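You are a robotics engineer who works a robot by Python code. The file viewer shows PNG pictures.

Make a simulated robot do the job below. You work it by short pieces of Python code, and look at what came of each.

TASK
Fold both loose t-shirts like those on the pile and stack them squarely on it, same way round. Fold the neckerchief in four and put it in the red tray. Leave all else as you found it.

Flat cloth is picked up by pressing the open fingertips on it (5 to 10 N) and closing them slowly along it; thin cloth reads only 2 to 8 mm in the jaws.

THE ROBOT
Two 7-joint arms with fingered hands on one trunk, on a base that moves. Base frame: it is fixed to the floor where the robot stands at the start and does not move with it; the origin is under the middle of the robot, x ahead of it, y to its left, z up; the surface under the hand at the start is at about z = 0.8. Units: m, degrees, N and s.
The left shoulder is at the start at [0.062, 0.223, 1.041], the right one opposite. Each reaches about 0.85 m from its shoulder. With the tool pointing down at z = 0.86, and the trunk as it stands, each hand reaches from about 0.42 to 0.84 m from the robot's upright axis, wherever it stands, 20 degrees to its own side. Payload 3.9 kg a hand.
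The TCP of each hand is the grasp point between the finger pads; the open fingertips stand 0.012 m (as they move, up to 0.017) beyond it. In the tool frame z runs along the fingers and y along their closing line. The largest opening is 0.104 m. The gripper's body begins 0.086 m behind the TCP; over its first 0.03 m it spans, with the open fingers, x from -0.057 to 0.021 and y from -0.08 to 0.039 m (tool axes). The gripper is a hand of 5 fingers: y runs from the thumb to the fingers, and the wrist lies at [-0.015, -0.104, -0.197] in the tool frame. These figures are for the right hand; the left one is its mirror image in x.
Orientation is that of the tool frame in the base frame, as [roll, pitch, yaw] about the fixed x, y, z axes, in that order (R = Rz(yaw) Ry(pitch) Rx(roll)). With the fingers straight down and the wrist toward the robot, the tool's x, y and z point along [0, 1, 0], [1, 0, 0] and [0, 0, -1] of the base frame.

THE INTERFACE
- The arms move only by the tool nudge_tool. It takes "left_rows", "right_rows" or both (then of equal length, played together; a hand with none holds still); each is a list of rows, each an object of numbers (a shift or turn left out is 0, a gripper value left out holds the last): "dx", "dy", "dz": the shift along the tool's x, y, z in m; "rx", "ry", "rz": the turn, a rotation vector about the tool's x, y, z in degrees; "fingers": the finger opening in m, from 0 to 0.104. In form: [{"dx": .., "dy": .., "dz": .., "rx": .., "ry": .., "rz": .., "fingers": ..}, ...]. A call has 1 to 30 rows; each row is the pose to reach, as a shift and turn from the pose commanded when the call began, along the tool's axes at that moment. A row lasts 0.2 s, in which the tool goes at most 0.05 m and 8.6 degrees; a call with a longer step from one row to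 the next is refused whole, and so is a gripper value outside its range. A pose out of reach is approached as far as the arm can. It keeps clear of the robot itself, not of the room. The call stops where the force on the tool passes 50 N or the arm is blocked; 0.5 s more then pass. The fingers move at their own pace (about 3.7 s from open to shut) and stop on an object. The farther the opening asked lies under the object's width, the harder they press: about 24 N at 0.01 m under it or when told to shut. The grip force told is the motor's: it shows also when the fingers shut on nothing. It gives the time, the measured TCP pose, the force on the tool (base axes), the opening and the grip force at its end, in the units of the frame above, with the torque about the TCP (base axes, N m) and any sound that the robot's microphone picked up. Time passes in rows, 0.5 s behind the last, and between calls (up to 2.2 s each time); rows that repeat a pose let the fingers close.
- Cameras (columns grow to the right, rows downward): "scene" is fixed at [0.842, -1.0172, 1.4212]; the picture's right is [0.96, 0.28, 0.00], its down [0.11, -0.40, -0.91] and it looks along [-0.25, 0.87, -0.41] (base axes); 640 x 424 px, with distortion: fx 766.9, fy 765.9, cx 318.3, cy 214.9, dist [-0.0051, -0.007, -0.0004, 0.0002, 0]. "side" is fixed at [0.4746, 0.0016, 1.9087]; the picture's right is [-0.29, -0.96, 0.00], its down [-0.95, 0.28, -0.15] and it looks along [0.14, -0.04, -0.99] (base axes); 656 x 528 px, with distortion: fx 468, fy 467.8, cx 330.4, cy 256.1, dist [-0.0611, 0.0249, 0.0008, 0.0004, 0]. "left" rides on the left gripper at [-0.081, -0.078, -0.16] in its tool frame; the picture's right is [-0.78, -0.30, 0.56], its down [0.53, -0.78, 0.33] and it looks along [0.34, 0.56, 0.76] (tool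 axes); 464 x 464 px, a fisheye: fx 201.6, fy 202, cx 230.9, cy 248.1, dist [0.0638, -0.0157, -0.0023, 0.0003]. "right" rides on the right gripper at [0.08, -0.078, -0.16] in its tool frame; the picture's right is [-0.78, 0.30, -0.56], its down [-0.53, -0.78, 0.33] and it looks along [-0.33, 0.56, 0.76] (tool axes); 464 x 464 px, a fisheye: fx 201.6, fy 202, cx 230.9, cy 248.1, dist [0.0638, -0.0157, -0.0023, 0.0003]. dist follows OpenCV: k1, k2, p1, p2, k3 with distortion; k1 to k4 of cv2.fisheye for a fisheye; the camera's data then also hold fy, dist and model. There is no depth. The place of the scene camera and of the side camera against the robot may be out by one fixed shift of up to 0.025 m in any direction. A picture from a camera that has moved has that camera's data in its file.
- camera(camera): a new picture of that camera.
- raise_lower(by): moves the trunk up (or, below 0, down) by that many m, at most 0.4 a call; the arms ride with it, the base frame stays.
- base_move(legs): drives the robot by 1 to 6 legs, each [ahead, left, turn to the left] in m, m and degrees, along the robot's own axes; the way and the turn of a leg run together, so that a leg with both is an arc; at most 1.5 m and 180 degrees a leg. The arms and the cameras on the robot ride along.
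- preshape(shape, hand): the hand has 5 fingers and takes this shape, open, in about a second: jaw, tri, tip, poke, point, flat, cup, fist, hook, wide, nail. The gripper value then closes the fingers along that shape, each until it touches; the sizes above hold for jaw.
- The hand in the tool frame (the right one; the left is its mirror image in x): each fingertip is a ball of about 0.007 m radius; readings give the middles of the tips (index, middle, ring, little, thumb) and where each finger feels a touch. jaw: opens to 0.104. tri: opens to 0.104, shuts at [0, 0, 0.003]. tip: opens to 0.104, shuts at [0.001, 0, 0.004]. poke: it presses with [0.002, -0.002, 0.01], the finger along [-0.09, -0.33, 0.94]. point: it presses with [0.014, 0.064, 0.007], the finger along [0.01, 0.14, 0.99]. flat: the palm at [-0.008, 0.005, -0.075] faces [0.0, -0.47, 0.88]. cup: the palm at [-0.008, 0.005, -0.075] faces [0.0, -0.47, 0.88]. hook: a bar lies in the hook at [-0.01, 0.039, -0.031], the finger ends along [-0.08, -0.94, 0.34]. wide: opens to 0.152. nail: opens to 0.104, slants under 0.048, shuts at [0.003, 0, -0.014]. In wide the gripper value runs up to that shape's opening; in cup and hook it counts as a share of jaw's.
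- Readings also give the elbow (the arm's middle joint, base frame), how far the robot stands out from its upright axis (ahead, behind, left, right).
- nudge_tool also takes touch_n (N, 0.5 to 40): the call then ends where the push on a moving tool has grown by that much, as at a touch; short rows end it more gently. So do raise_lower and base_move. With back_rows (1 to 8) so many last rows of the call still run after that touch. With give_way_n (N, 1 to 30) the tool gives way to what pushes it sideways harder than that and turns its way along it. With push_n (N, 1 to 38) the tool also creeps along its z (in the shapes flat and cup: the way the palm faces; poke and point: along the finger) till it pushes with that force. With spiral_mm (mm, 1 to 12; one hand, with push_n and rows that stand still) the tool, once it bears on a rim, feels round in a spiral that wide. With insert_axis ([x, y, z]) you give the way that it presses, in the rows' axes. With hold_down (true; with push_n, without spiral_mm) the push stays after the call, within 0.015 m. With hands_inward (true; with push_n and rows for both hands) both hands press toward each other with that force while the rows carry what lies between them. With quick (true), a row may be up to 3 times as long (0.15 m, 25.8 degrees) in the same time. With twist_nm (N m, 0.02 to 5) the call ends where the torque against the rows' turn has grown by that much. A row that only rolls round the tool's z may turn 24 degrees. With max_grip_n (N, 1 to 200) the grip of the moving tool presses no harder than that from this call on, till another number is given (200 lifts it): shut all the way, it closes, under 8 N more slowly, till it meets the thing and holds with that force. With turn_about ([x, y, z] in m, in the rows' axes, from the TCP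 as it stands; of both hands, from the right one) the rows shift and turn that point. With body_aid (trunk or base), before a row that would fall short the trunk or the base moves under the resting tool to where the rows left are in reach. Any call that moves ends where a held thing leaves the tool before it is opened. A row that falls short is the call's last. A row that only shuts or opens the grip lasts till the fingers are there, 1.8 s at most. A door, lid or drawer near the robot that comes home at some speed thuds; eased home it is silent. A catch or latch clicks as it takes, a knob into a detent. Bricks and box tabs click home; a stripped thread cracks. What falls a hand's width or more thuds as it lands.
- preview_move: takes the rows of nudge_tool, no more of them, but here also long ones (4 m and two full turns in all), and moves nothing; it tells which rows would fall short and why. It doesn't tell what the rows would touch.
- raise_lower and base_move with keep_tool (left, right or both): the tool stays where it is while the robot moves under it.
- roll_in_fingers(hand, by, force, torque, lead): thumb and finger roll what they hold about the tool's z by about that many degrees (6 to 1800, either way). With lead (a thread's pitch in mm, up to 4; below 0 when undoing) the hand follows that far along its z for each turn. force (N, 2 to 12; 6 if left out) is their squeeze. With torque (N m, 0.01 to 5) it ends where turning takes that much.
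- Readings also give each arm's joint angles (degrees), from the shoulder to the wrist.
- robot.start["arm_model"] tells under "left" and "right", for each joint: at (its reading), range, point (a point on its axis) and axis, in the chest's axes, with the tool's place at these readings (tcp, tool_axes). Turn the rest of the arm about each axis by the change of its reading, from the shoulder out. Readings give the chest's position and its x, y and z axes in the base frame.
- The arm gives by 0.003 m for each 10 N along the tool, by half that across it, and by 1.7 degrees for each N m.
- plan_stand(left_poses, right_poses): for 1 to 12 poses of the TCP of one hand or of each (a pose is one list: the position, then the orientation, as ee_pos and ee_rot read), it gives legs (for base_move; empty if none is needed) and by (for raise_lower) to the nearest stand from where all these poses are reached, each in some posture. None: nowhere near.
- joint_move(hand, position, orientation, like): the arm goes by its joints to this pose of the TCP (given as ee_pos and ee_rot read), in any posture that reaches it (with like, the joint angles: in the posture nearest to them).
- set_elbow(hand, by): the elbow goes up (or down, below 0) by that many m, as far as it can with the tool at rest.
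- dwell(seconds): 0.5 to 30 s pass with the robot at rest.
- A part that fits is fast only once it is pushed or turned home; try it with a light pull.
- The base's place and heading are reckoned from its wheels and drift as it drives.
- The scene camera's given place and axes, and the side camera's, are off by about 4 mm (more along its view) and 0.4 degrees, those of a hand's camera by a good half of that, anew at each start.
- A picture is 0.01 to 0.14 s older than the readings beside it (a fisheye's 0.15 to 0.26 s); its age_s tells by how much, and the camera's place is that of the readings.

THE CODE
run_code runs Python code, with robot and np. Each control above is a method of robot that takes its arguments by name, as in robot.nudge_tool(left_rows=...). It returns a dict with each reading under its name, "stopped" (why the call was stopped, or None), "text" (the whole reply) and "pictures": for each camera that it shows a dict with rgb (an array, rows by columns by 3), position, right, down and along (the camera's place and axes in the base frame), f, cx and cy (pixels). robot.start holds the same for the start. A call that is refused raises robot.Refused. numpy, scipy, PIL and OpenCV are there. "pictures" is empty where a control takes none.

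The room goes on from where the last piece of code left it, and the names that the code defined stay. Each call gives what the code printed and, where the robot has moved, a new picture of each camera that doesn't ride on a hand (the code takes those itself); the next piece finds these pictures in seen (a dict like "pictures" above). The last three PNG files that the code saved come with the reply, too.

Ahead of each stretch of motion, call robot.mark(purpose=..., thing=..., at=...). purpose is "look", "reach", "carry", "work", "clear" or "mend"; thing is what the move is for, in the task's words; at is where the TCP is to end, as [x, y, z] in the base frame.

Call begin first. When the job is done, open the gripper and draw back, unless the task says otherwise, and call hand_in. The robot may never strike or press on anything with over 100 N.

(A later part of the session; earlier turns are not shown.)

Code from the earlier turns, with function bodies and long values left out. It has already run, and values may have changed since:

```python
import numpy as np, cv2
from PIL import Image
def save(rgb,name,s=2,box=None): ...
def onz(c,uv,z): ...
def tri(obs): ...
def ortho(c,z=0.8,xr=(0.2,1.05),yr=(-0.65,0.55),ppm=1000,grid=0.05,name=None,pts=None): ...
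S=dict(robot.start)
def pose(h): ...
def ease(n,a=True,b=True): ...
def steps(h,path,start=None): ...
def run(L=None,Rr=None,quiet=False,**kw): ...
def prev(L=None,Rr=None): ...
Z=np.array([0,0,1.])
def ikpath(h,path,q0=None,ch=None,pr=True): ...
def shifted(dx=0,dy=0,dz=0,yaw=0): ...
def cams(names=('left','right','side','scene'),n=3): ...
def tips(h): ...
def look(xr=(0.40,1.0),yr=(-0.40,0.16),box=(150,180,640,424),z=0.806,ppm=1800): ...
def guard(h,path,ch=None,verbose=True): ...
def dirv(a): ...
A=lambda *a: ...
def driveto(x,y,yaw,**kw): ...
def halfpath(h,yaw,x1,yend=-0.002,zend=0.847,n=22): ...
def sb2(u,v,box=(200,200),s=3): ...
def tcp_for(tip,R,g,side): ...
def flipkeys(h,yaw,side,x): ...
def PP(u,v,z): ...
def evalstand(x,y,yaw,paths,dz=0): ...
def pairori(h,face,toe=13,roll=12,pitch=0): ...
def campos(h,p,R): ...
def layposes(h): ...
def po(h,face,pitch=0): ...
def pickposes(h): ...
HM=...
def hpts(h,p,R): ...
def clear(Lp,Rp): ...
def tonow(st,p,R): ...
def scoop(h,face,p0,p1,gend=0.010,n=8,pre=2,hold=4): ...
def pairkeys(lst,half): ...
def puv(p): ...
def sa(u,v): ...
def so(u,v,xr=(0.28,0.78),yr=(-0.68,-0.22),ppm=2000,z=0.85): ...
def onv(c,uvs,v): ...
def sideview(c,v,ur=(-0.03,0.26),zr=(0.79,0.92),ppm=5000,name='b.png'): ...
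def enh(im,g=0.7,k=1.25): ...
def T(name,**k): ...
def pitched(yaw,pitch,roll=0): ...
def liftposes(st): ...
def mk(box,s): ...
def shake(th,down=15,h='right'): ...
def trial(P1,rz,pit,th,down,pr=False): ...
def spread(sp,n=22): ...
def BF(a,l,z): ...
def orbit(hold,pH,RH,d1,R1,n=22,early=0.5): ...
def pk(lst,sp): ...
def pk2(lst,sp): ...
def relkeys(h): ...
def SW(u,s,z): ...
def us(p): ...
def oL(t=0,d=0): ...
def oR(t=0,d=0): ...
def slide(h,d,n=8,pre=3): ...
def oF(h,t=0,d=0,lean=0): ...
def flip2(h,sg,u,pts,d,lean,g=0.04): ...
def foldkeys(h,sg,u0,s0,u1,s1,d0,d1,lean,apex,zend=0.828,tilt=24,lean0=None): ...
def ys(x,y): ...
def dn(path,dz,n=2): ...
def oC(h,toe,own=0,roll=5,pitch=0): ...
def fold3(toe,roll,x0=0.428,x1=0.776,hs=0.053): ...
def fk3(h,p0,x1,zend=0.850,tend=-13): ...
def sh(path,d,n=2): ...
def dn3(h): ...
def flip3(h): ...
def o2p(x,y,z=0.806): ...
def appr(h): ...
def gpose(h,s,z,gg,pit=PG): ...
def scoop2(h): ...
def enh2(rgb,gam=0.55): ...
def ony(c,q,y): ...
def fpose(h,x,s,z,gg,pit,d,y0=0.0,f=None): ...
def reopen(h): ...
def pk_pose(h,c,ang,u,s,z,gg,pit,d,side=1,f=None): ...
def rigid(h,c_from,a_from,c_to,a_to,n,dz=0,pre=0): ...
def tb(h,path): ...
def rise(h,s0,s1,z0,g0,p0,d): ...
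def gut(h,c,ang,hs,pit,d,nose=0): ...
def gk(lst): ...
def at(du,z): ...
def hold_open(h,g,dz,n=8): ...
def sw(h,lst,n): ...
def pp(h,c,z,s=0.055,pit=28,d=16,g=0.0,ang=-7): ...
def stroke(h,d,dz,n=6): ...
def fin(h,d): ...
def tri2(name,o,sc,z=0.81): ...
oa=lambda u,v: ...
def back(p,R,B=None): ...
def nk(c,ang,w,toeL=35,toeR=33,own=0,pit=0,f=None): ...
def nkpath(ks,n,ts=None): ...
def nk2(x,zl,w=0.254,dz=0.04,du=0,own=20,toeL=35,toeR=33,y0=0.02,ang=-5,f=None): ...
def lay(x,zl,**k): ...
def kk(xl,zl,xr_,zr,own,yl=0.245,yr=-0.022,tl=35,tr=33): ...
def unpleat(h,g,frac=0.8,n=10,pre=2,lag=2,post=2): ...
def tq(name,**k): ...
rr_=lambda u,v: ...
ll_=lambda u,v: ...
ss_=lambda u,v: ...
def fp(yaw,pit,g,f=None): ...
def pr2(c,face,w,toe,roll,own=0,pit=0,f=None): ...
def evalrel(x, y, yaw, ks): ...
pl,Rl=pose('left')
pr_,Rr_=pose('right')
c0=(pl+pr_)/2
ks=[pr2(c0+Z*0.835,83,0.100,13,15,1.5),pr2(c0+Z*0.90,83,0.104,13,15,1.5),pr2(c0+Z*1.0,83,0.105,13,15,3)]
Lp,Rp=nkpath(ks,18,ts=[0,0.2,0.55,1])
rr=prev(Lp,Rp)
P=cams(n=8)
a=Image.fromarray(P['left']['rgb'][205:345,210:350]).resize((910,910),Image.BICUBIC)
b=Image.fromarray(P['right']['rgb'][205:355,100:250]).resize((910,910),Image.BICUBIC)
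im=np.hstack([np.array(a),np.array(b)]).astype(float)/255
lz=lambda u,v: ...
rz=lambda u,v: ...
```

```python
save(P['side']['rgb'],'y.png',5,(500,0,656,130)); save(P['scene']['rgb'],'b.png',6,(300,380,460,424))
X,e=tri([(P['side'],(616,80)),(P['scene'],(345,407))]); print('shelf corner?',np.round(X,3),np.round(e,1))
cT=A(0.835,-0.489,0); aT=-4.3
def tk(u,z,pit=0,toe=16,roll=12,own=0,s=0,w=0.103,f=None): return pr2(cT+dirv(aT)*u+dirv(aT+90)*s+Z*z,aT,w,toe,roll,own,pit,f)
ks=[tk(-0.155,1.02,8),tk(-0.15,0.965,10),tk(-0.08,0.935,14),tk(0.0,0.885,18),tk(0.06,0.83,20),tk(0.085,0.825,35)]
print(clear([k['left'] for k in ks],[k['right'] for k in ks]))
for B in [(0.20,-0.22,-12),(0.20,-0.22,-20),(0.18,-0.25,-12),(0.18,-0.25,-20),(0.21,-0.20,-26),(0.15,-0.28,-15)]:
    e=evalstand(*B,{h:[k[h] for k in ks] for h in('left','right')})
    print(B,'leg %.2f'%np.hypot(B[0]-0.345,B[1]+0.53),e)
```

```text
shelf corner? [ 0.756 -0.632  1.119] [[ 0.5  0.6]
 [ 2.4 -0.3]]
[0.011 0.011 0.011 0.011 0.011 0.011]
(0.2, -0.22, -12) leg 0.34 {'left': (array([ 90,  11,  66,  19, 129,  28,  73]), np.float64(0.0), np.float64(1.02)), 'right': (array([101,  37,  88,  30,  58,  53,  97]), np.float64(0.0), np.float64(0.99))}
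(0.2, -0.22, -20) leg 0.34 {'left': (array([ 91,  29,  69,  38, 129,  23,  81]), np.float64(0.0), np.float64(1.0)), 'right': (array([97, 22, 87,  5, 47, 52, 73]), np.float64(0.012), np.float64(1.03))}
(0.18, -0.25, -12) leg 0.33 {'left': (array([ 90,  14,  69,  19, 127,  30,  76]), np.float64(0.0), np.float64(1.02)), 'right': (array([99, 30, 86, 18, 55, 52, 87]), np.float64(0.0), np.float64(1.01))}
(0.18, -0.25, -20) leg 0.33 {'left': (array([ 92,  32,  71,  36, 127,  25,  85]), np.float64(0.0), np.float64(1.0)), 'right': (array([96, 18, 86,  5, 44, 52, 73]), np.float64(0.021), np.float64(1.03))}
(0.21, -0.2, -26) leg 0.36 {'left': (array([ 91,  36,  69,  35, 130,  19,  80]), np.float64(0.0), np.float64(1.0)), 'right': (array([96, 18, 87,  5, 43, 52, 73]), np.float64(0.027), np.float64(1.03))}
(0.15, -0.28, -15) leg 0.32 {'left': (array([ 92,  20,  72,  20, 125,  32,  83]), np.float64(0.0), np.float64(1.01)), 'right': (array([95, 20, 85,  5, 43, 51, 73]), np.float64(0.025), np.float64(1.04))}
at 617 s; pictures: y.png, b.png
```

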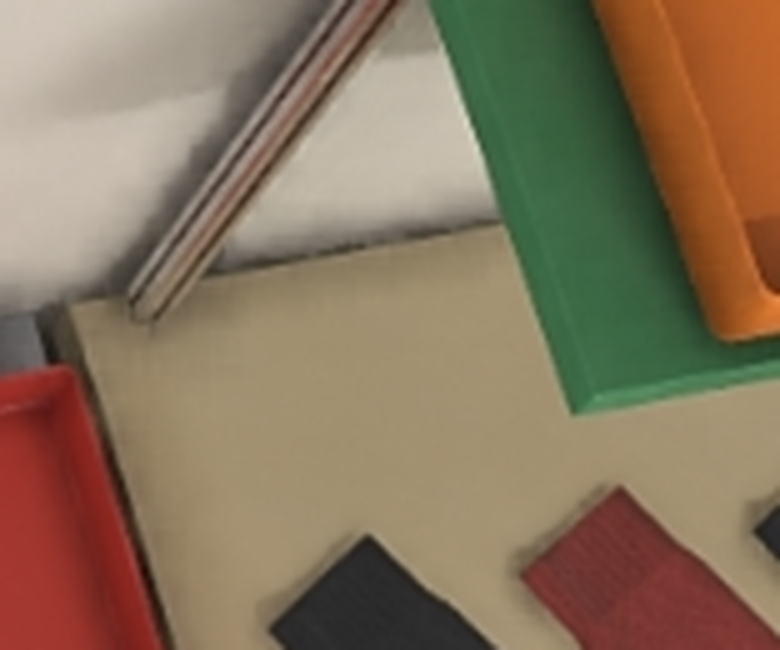

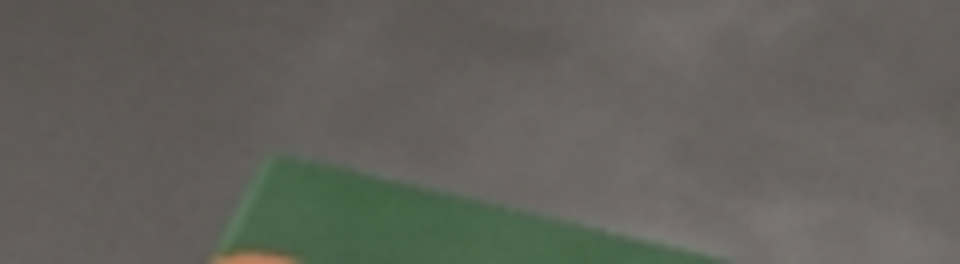

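```python
B4=(0.20,-0.22,-14.5)
def tk(u,z,pit=0,toe=19,roll=12,own=0,s=0,w=0.102,f=None): return pr2(cT+dirv(aT)*u+dirv(aT+90)*s+Z*z,aT,w,toe,roll,own,pit,f)
k=pr2(A(0.665,-0.40,1.025),aT,0.1025,17,13.5,0,6)
kb={h:(*back(k[h][0],k[h][1],B4),None) for h in k}
# keep the pair rigid on the way
pl,Rl=pose('left'); pr_,Rr_=pose('right'); c0=(pl+pr_)/2; c1=(kb['left'][0]+kb['right'][0])/2
f1=aT+S['robot x, y, heading'][2]-B4[2]; print(c0,c1,f1)
ks=[pr2(c0+(c1-c0)*s+Z*0.012*np.sin(np.pi*s),83+(f1-83)*s,0.105-0.0025*min(1,3*s),13+4*s,15-1.5*s,3*(1-s),6*s) for s in [min(x,1) for x in ease(12)]]
Lp=[q['left'] for q in ks]; Rp=[q['right'] for q in ks]
print(clear(Lp,Rp),steps('left',Lp)); guard('left',Lp); guard('right',Rp); rr=prev(Lp,Rp)
```

```text
[0.4746 0.0932 0.994 ] [0.329  0.0694 1.025 ] 73.1
[0.022 0.022 0.022 0.021 0.021 0.022 0.022 0.022 0.022 0.023 0.023 0.023] [np.float64(0.015532800573786733), np.float64(1.5484343690185634)]
left margins [ 91  23  77  28 123  24  88] elbow z>=1.08 wrist z>=1.17 err 0.000 end q [ 77  24 -65 116  41 -90  74]
right margins [ 98  69  91  31  76  48 135] elbow z>=1.08 wrist z>=1.17 err 0.000 end q [ 72  47 -56 113  66 -67  37]
every row is in reach
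left fingertips at the last pose, as now bent (base frame): [[0.291, 0.09, 1.023], [0.275, 0.096, 1.02], [0.265, 0.111, 1.022], [0.246, 0.112, 1.029], [0.279, 0.082, 1.023]]
right fingertips at the last pose, as now bent (base frame): [[0.371, 0.064, 1.023], [0.388, 0.062, 1.02], [0.405, 0.057, 1.02], [0.421, 0.057, 1.029], [0.376, 0.05, 1.023]]
at 617 s; pictures: scene, side
```

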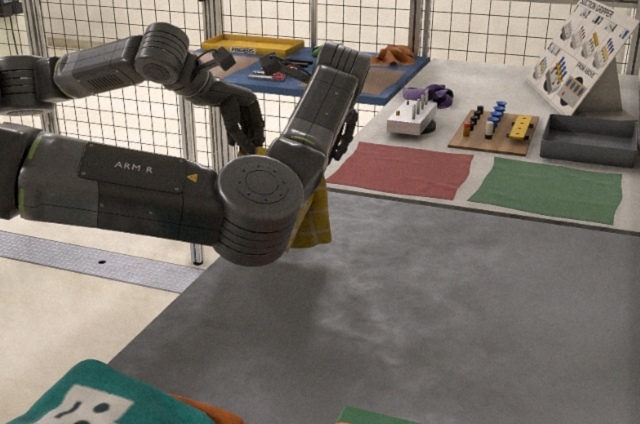

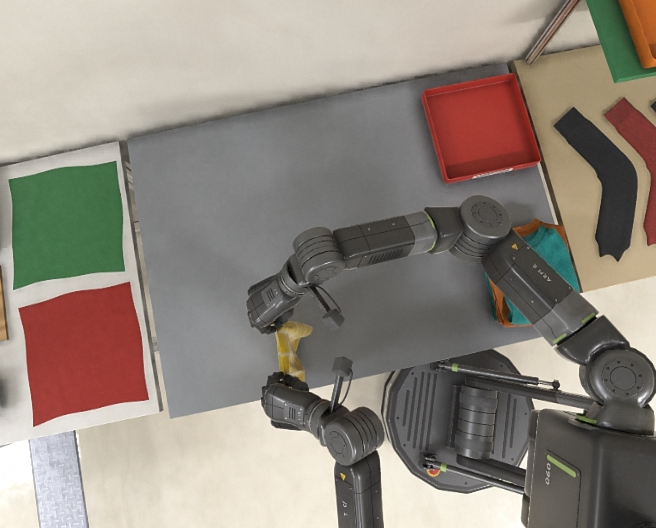

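```python
robot.mark(purpose='carry',thing='folded neckerchief to the red tray',at=[0.665,-0.45,1.025])
r=run(Lp,Rp)
if not r.get('stopped') and S['left_finger_gap']>0.001:
    r=driveto(*B4)
look(xr=(0.50,1.05),yr=(-0.70,-0.20),box=(60,60,560,424),z=0.84,ppm=1700)
```

```text
left [0.2792 0.0841 1.0246] [169.8, 11.1, 144.7] F [0.4, 0.0, 0.0] gap 0.0039 grip 15.0 q [77.7, 24.3, -66.0, 116.6, 40.3, -90.5, 75.8]
right [0.3779 0.0543 1.0255] [170.4, -11.4, -178.0] F [-0.2, -0.3, 0.0] gap 0.0 grip 7.2 q [71.4, 47.1, -54.9, 113.2, 67.0, -67.9, 36.1]
left [ 0.6603 -0.3562  1.0247] [169.8, 11.1, 66.1] F [0.0, -0.7, -0.2] gap 0.0039 grip 14.7 q [77.7, 24.3, -66.0, 116.6, 40.3, -90.6, 75.9]
right [ 0.6497 -0.4588  1.0254] [170.4, -11.4, 103.4] F [-0.2, 0.4, 0.0] gap 0.0 grip 6.7 q [71.3, 47.2, -54.8, 113.4, 67.0, -67.9, 36.2]
base [0.1988, -0.2161, -15.6] elbows [0.602, 0.023, 1.085] [0.315, -0.721, 1.082]
at 624 s; pictures: scene, side, c.png, a.png, b.png
```

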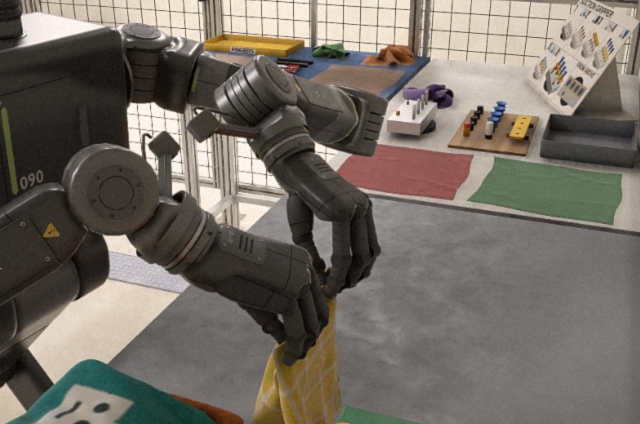

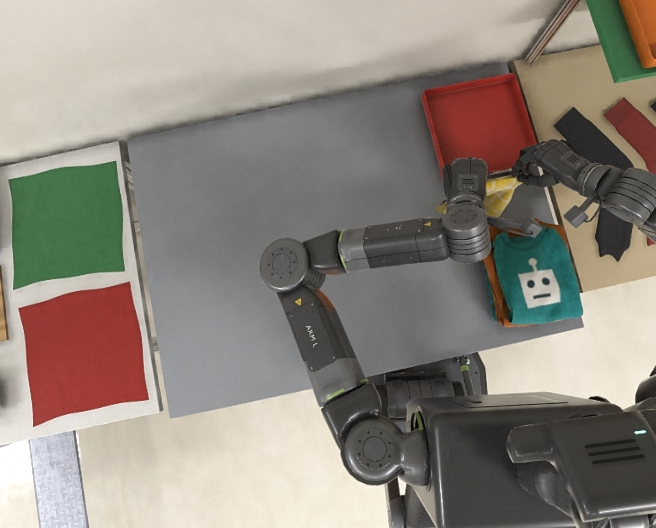

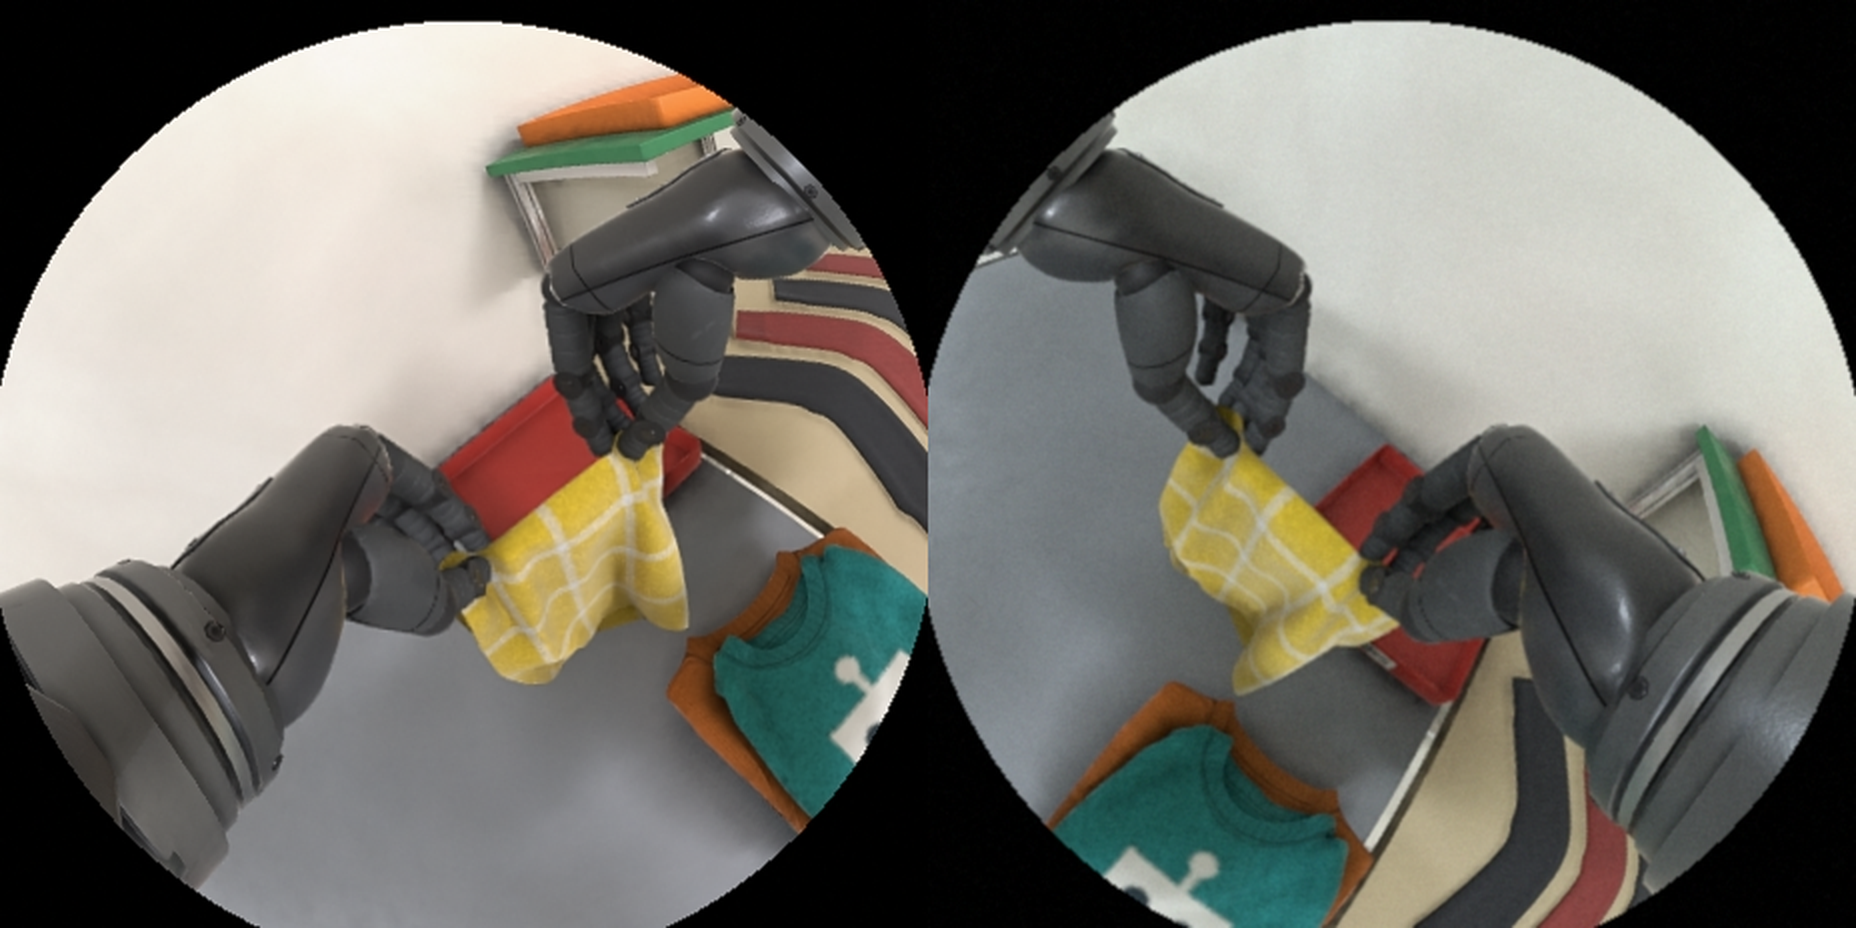

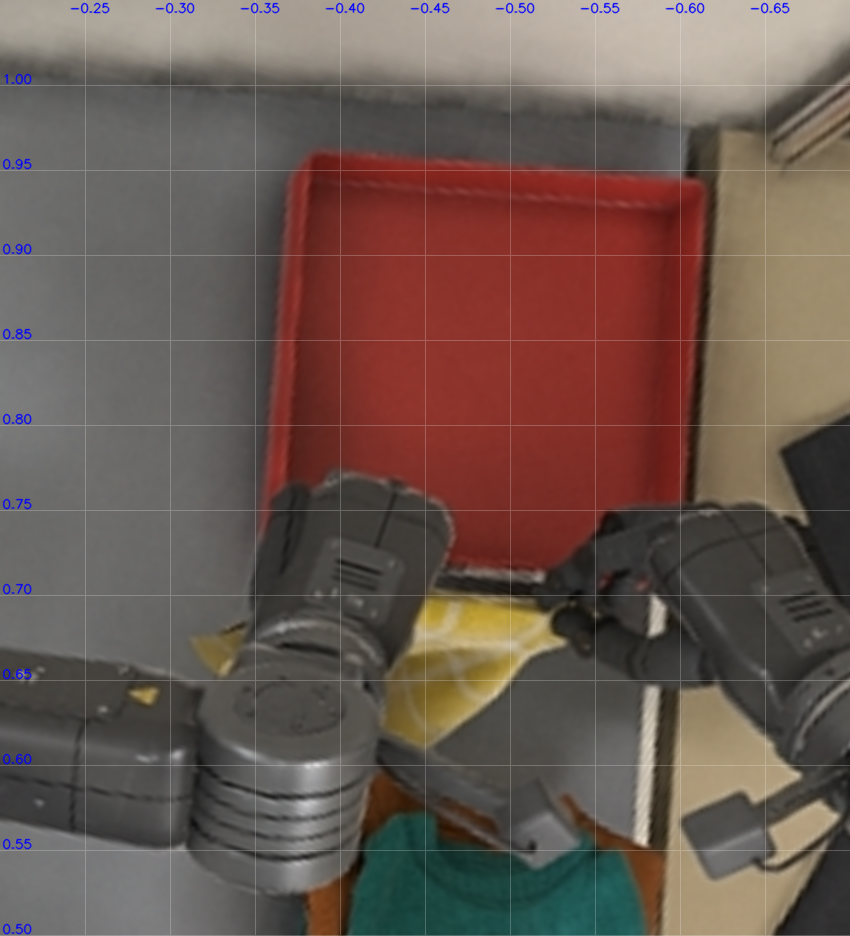

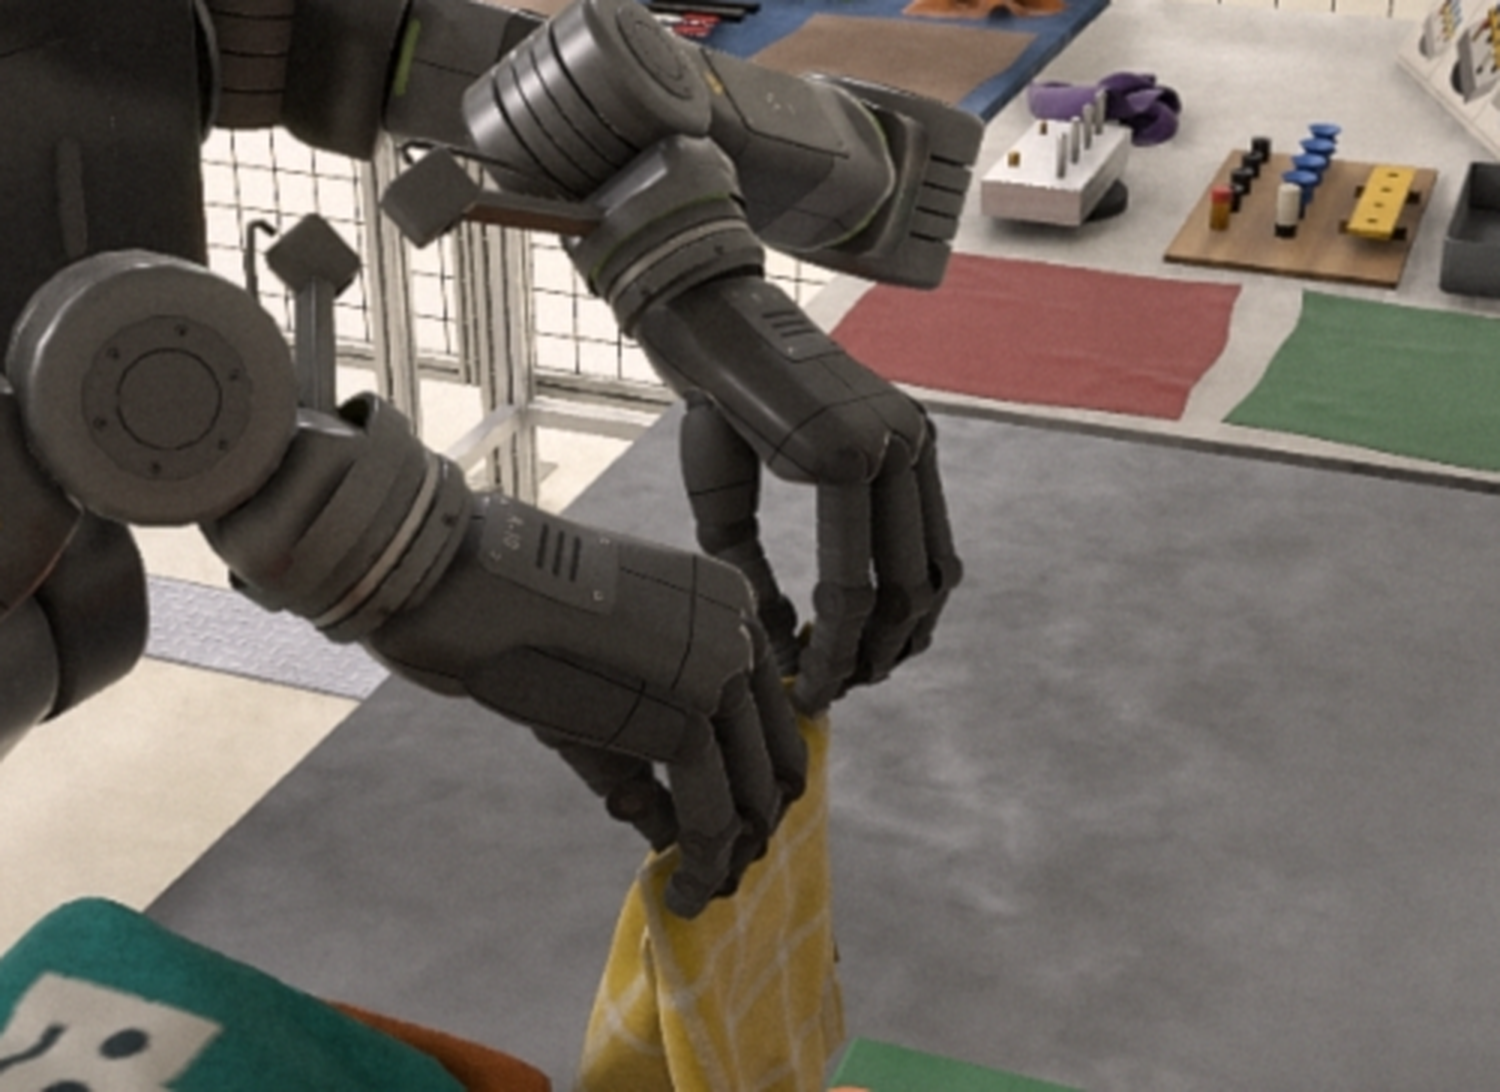

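```python
P=cams(n=6)
a=ortho(P['left'],z=0.84,xr=(0.55,1.05),yr=(-0.70,-0.28),ppm=2000,grid=0.05)
b=ortho(P['right'],z=0.84,xr=(0.55,1.05),yr=(-0.70,-0.28),ppm=2000,grid=0.05)
Image.fromarray(np.hstack([a,b])).save('z.png')
T('ant',l=(848,667),r=(1205,863)); print(np.round(onz(P['side'],[(533.5,261.5)],0.885),3))
T('far-left rim',l=(440,466),r=(1388,444)); T('near-right rim',l=(700,440),r=(1467,695)); T('shelf far-left',l=(487,167),r=(1704,425))
T('flute tip',l=(687,627),r=(1237,694)); T('open',l=(535,684),r=(1172,560))
```

```text
ant [ 0.484 -0.478  0.896] [array([0.7, 0.5]), array([ 0.5, -0.8])]
[[ 0.486 -0.473  0.885]]
far-left rim [ 0.922 -0.41   0.867] [array([0.2, 0.2]), array([ 0.1, -0.2])]
near-right rim [ 0.729 -0.645  0.803] [array([-1.2, -1.5]), array([-1.4,  1.5])]
shelf far-left [ 0.989 -0.686  1.115] [array([-0.2, -0.4]), array([-0.4,  0.3])]
flute tip [ 0.593 -0.437  0.878] [array([0.7, 0.6]), array([ 0.6, -0.8])]
open [ 0.653 -0.327  0.855] [array([1.1, 1.1]), array([ 1. , -1.2])]
at 624 s; pictures: z.png
```

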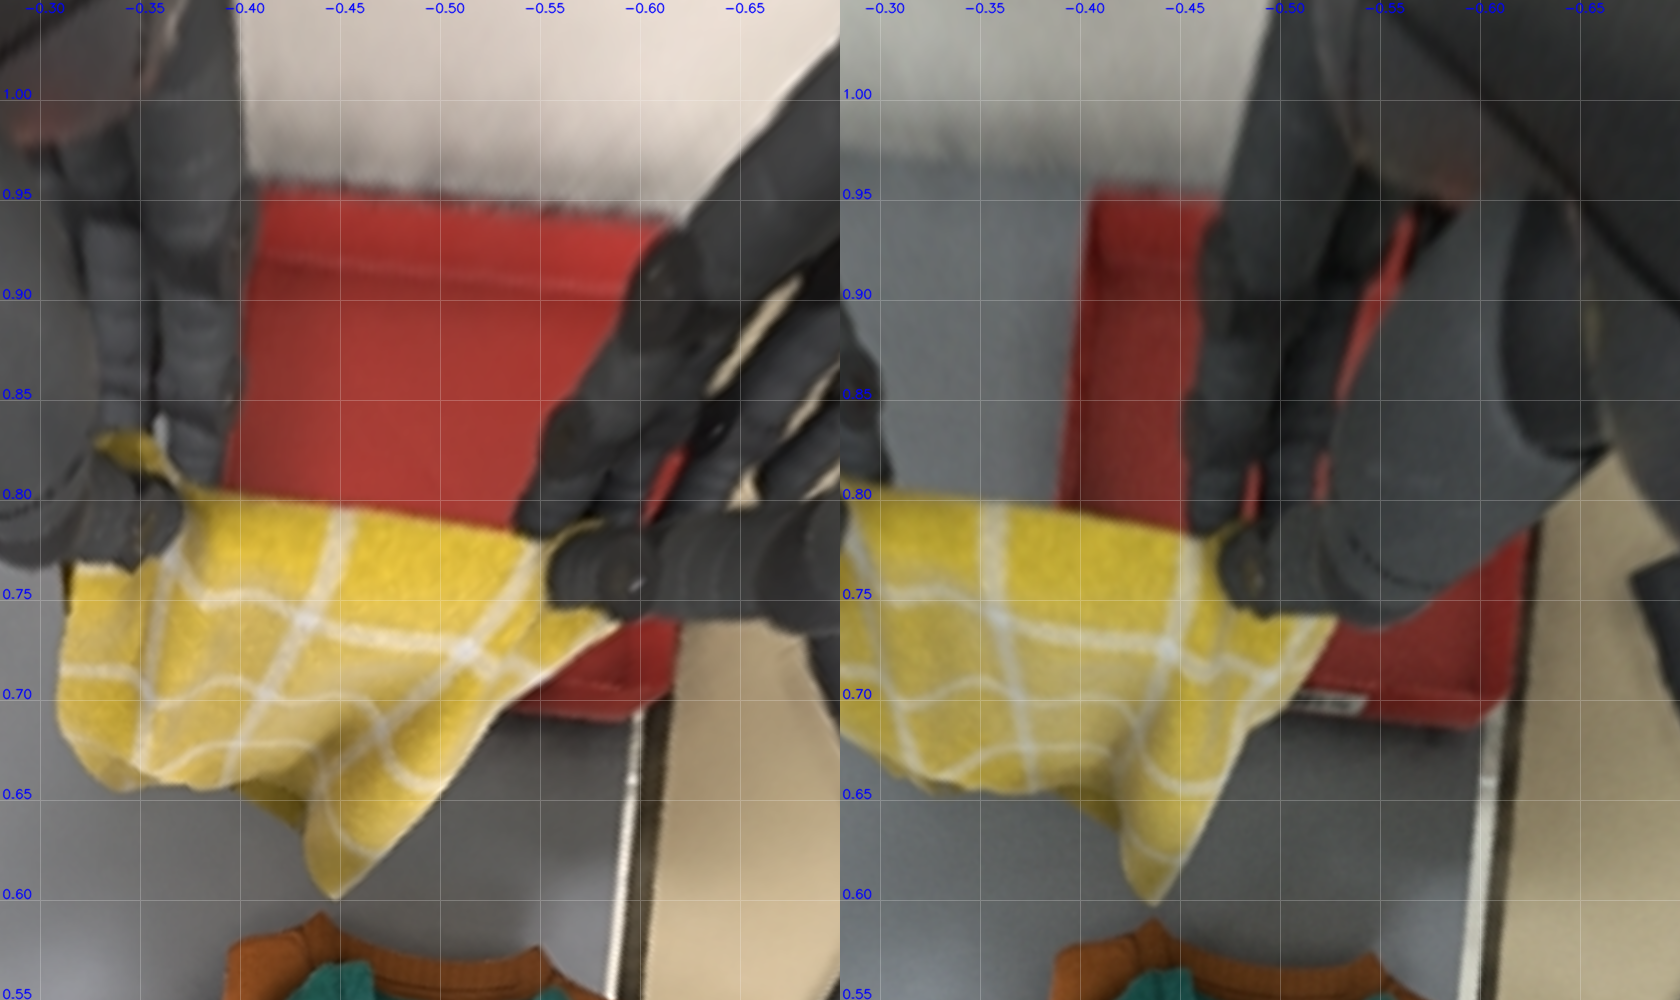

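```python
cT=A(0.8295,-0.511,0); aT=-5.2
def tk(u,z,pit=0,toe=18,roll=12.5,own=0,s=-0.003,w=0.1025,f=None): return pr2(cT+dirv(aT)*u+dirv(aT+90)*s+Z*z,aT,w,toe,roll,own,pit,f)
def shelfgap(h,path):
    lo=np.array([0.745,-1.2,1.075]); hi=np.array([1.0,-0.645,1.17]); m=9
    for p,R,_ in path:
        x=hpts(h,p,R); d=np.linalg.norm(np.maximum(0,np.maximum(lo-x,x-hi)),axis=1)-HM[:,3]; m=min(m,d.min())
    return round(m,3)
ks=[tk(-0.162,1.01,6,s=0.04),tk(-0.156,0.985,7,s=0.003),tk(-0.145,0.970,8),tk(-0.10,0.955,11),tk(-0.055,0.92,14),tk(-0.015,0.888,17)]
Lp,Rp=nkpath(ks,26)
d=[np.linalg.norm(a[0]-b_[0]) for a,b_ in zip(Lp,Rp)]
print(clear(Lp,Rp).min(),np.round([min(d),max(d)],4),steps('left',Lp),'shelf',shelfgap('right',Rp+[tk(0.03,0.85,19)['right'],tk(0.062,0.826,20)['right']]))
guard('left',Lp+[tk(0.062,0.826,20)['left']]); guard('right',Rp+[tk(0.062,0.826,20)['right']]); rr=prev(Lp,Rp)
```

```text
0.02 [0.1024 0.1031] [np.float64(0.013761987919424684), np.float64(0.8138567181204759)] shelf 0.025
left margins [ 92  16  67  27 124  25  97] elbow z>=1.04 wrist z>=0.97 err 0.000 end q [ 71  -7 -80  29  21 -27  61]
right margins [ 99  30  91   8  64  47 107] elbow z>=1.02 wrist z>=0.97 err 0.000 end q [ 71   7 -41  10 100 -36 -65]
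every row is in reach
left fingertips at the last pose, as now bent (base frame): [[0.827, -0.473, 0.889], [0.831, -0.456, 0.887], [0.843, -0.443, 0.891], [0.839, -0.424, 0.897], [0.817, -0.462, 0.888]]
right fingertips at the last pose, as now bent (base frame): [[0.818, -0.555, 0.887], [0.82, -0.572, 0.885], [0.819, -0.59, 0.885], [0.821, -0.606, 0.896], [0.807, -0.563, 0.884]]
at 624 s; pictures: scene, side
```

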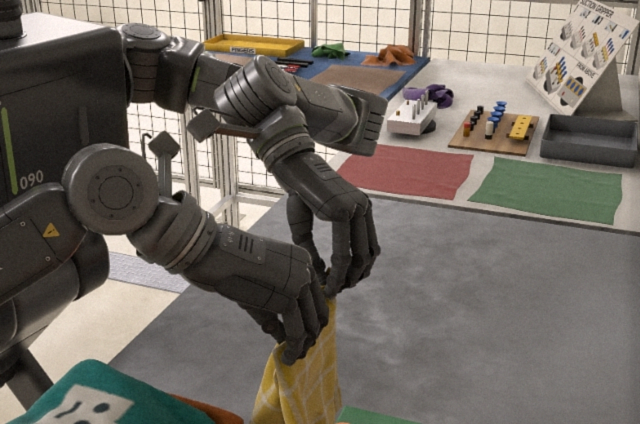

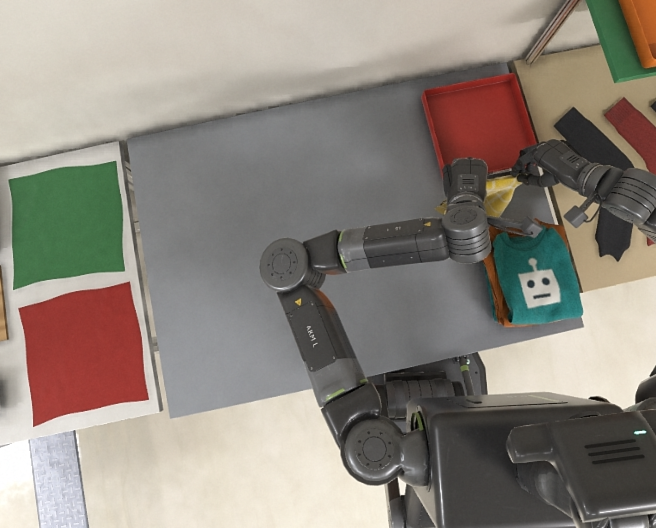

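```python
kE=[tk(-0.145,0.97,8),tk(-0.015,0.888,19),tk(0.062,0.826,24),tk(0.085,0.83,32)]
for B in [(0.199,-0.216,-15.6),(0.215,-0.235,-15.6),(0.215,-0.235,-14),(0.215,-0.245,-13.5),(0.22,-0.24,-14.5)]:
    print(B,evalstand(*B,{h:[k[h] for k in kE] for h in('left','right')}))
for k in kE:
    o=ikpath('right',[k['right']],ch=shifted(0.016,-0.024,0,1.6),pr=False); print(np.round(o[0][3][3],3),np.round(o[0][3][5],3))
save(P['side']['rgb'],'y.png',5,(350,300,560,440))
```

```text
(0.199, -0.216, -15.6) {'left': (array([ 94,  12,  67,  17, 134,  34,  83]), np.float64(0.0), np.float64(1.03)), 'right': (array([101,  29,  91,   5,  52,  60,  80]), np.float64(0.006), np.float64(1.02))}
(0.215, -0.235, -15.6) {'left': (array([ 95,  22,  67,  38, 134,  31,  88]), np.float64(0.0), np.float64(1.01)), 'right': (array([107,  35,  89,  28,  60,  59, 101]), np.float64(0.0), np.float64(1.0))}
(0.215, -0.235, -14) {'left': (array([ 95,  19,  67,  34, 134,  32,  88]), np.float64(0.0), np.float64(1.02)), 'right': (array([107,  39,  90,  33,  61,  60, 106]), np.float64(0.0), np.float64(0.99))}
(0.215, -0.245, -13.5) {'left': (array([ 95,  21,  67,  37, 133,  32,  89]), np.float64(0.0), np.float64(1.01)), 'right': (array([108,  40,  89,  35,  63,  60, 111]), np.float64(0.0), np.float64(0.99))}
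(0.22, -0.24, -14.5) {'left': (array([ 95,  22,  67,  40, 134,  31,  89]), np.float64(0.0), np.float64(1.01)), 'right': (array([107,  39,  89,  36,  63,  60, 110]), np.float64(0.0), np.float64(0.99))}
[ 0.291 -0.763  1.068] [ 0.554 -0.629  1.138]
[ 0.359 -0.708  1.022] [ 0.653 -0.638  1.03 ]
[ 0.419 -0.634  1.002] [ 0.718 -0.644  0.954]
[ 0.43  -0.609  0.993] [ 0.725 -0.644  0.935]
at 624 s; pictures: y.png
```

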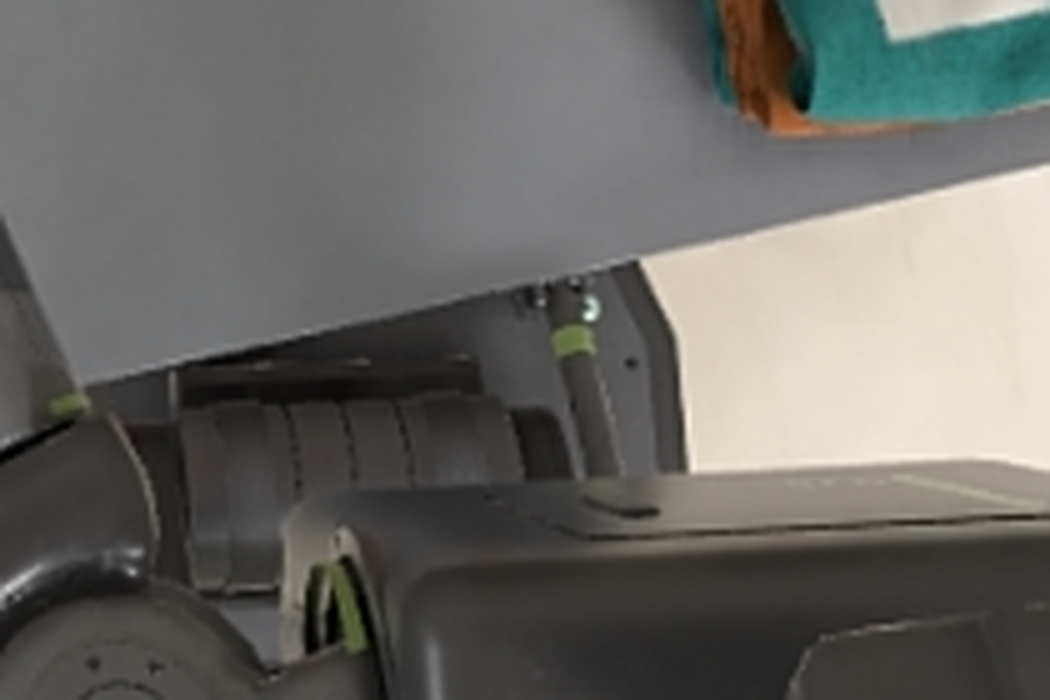

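```python
robot.mark(purpose='carry',thing='folded neckerchief into the red tray',at=[0.81,-0.565,0.888])
r=driveto(0.215,-0.238,-14.8)
pl,Rl=pose('left'); pr_,Rr_=pose('right'); c0=(pl+pr_)/2; print('u,s',(c0-cT)@dirv(aT),(c0-cT)@dirv(aT+90))
ks=[tk(-0.160,1.008,6,s=0.035),tk(-0.155,0.985,7,s=0.003),tk(-0.145,0.970,9),tk(-0.10,0.955,13),tk(-0.055,0.92,16),tk(-0.015,0.888,19)]
Lp,Rp=nkpath(ks,24)
print(clear(Lp,Rp).min(),'shelf',shelfgap('right',Rp)); guard('left',Lp); guard('right',Rp); rr=prev(Lp,Rp)
if 'every row' in rr['text'] and not r.get('stopped'):
    r=run(Lp,Rp); print(S['right_elbow'])
    look(xr=(0.55,1.05),yr=(-0.70,-0.28),box=(60,200,560,424),z=0.82,ppm=1900)
```

```text
left [ 0.6795 -0.3727  1.0239] [169.9, 11.1, 66.9] F [-0.3, -0.5, -0.2] gap 0.0039 grip 15.2 q [77.6, 24.3, -66.0, 116.6, 40.3, -90.5, 75.8]
right [ 0.6705 -0.4752  1.0248] [170.4, -11.5, 104.2] F [-0.7, 0.3, 0.3] gap 0.0 grip 6.4 q [71.3, 47.1, -54.8, 113.4, 67.1, -67.9, 36.1]
base [0.2192, -0.2404, -14.7] elbows [0.615, 0.007, 1.085] [0.339, -0.741, 1.082]
u,s -0.16175370569238415 0.07268900325896321
0.02 shelf 0.028
left margins [ 92  34  68  28 124  25  96] elbow z>=1.03 wrist z>=1.03 err 0.000 end q [ 70  11 -79  77  16 -56  71]
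right margins [ 99  61  89  31  94  47 137] elbow z>=1.02 wrist z>=1.03 err 0.000 end q [ 60  38 -58  77  67 -35   1]
every row is in reach
left fingertips at the last pose, as now bent (base frame): [[0.826, -0.472, 0.89], [0.83, -0.455, 0.887], [0.842, -0.442, 0.892], [0.839, -0.423, 0.898], [0.816, -0.462, 0.888]]
right fingertips at the last pose, as now bent (base frame): [[0.817, -0.555, 0.887], [0.82, -0.572, 0.886], [0.819, -0.59, 0.886], [0.82, -0.605, 0.897], [0.806, -0.563, 0.885]]
left [ 0.8184 -0.4614  0.8882] [158.2, 5.4, 63.8] F [-0.2, -0.5, -0.1] gap 0.0039 grip 14.6 q [69.7, 11.1, -78.4, 77.5, 15.3, -56.6, 71.0]
right [ 0.8094 -0.5634  0.8879] [158.0, -5.6, 106.0] F [-0.5, 0.3, 0.3] gap 0.0 grip 7.0 q [59.7, 38.2, -57.6, 77.8, 67.3, -34.8, 1.2]
[0.356, -0.705, 1.02]
at 631 s; pictures: scene, side, c.png, a.png, b.png
```

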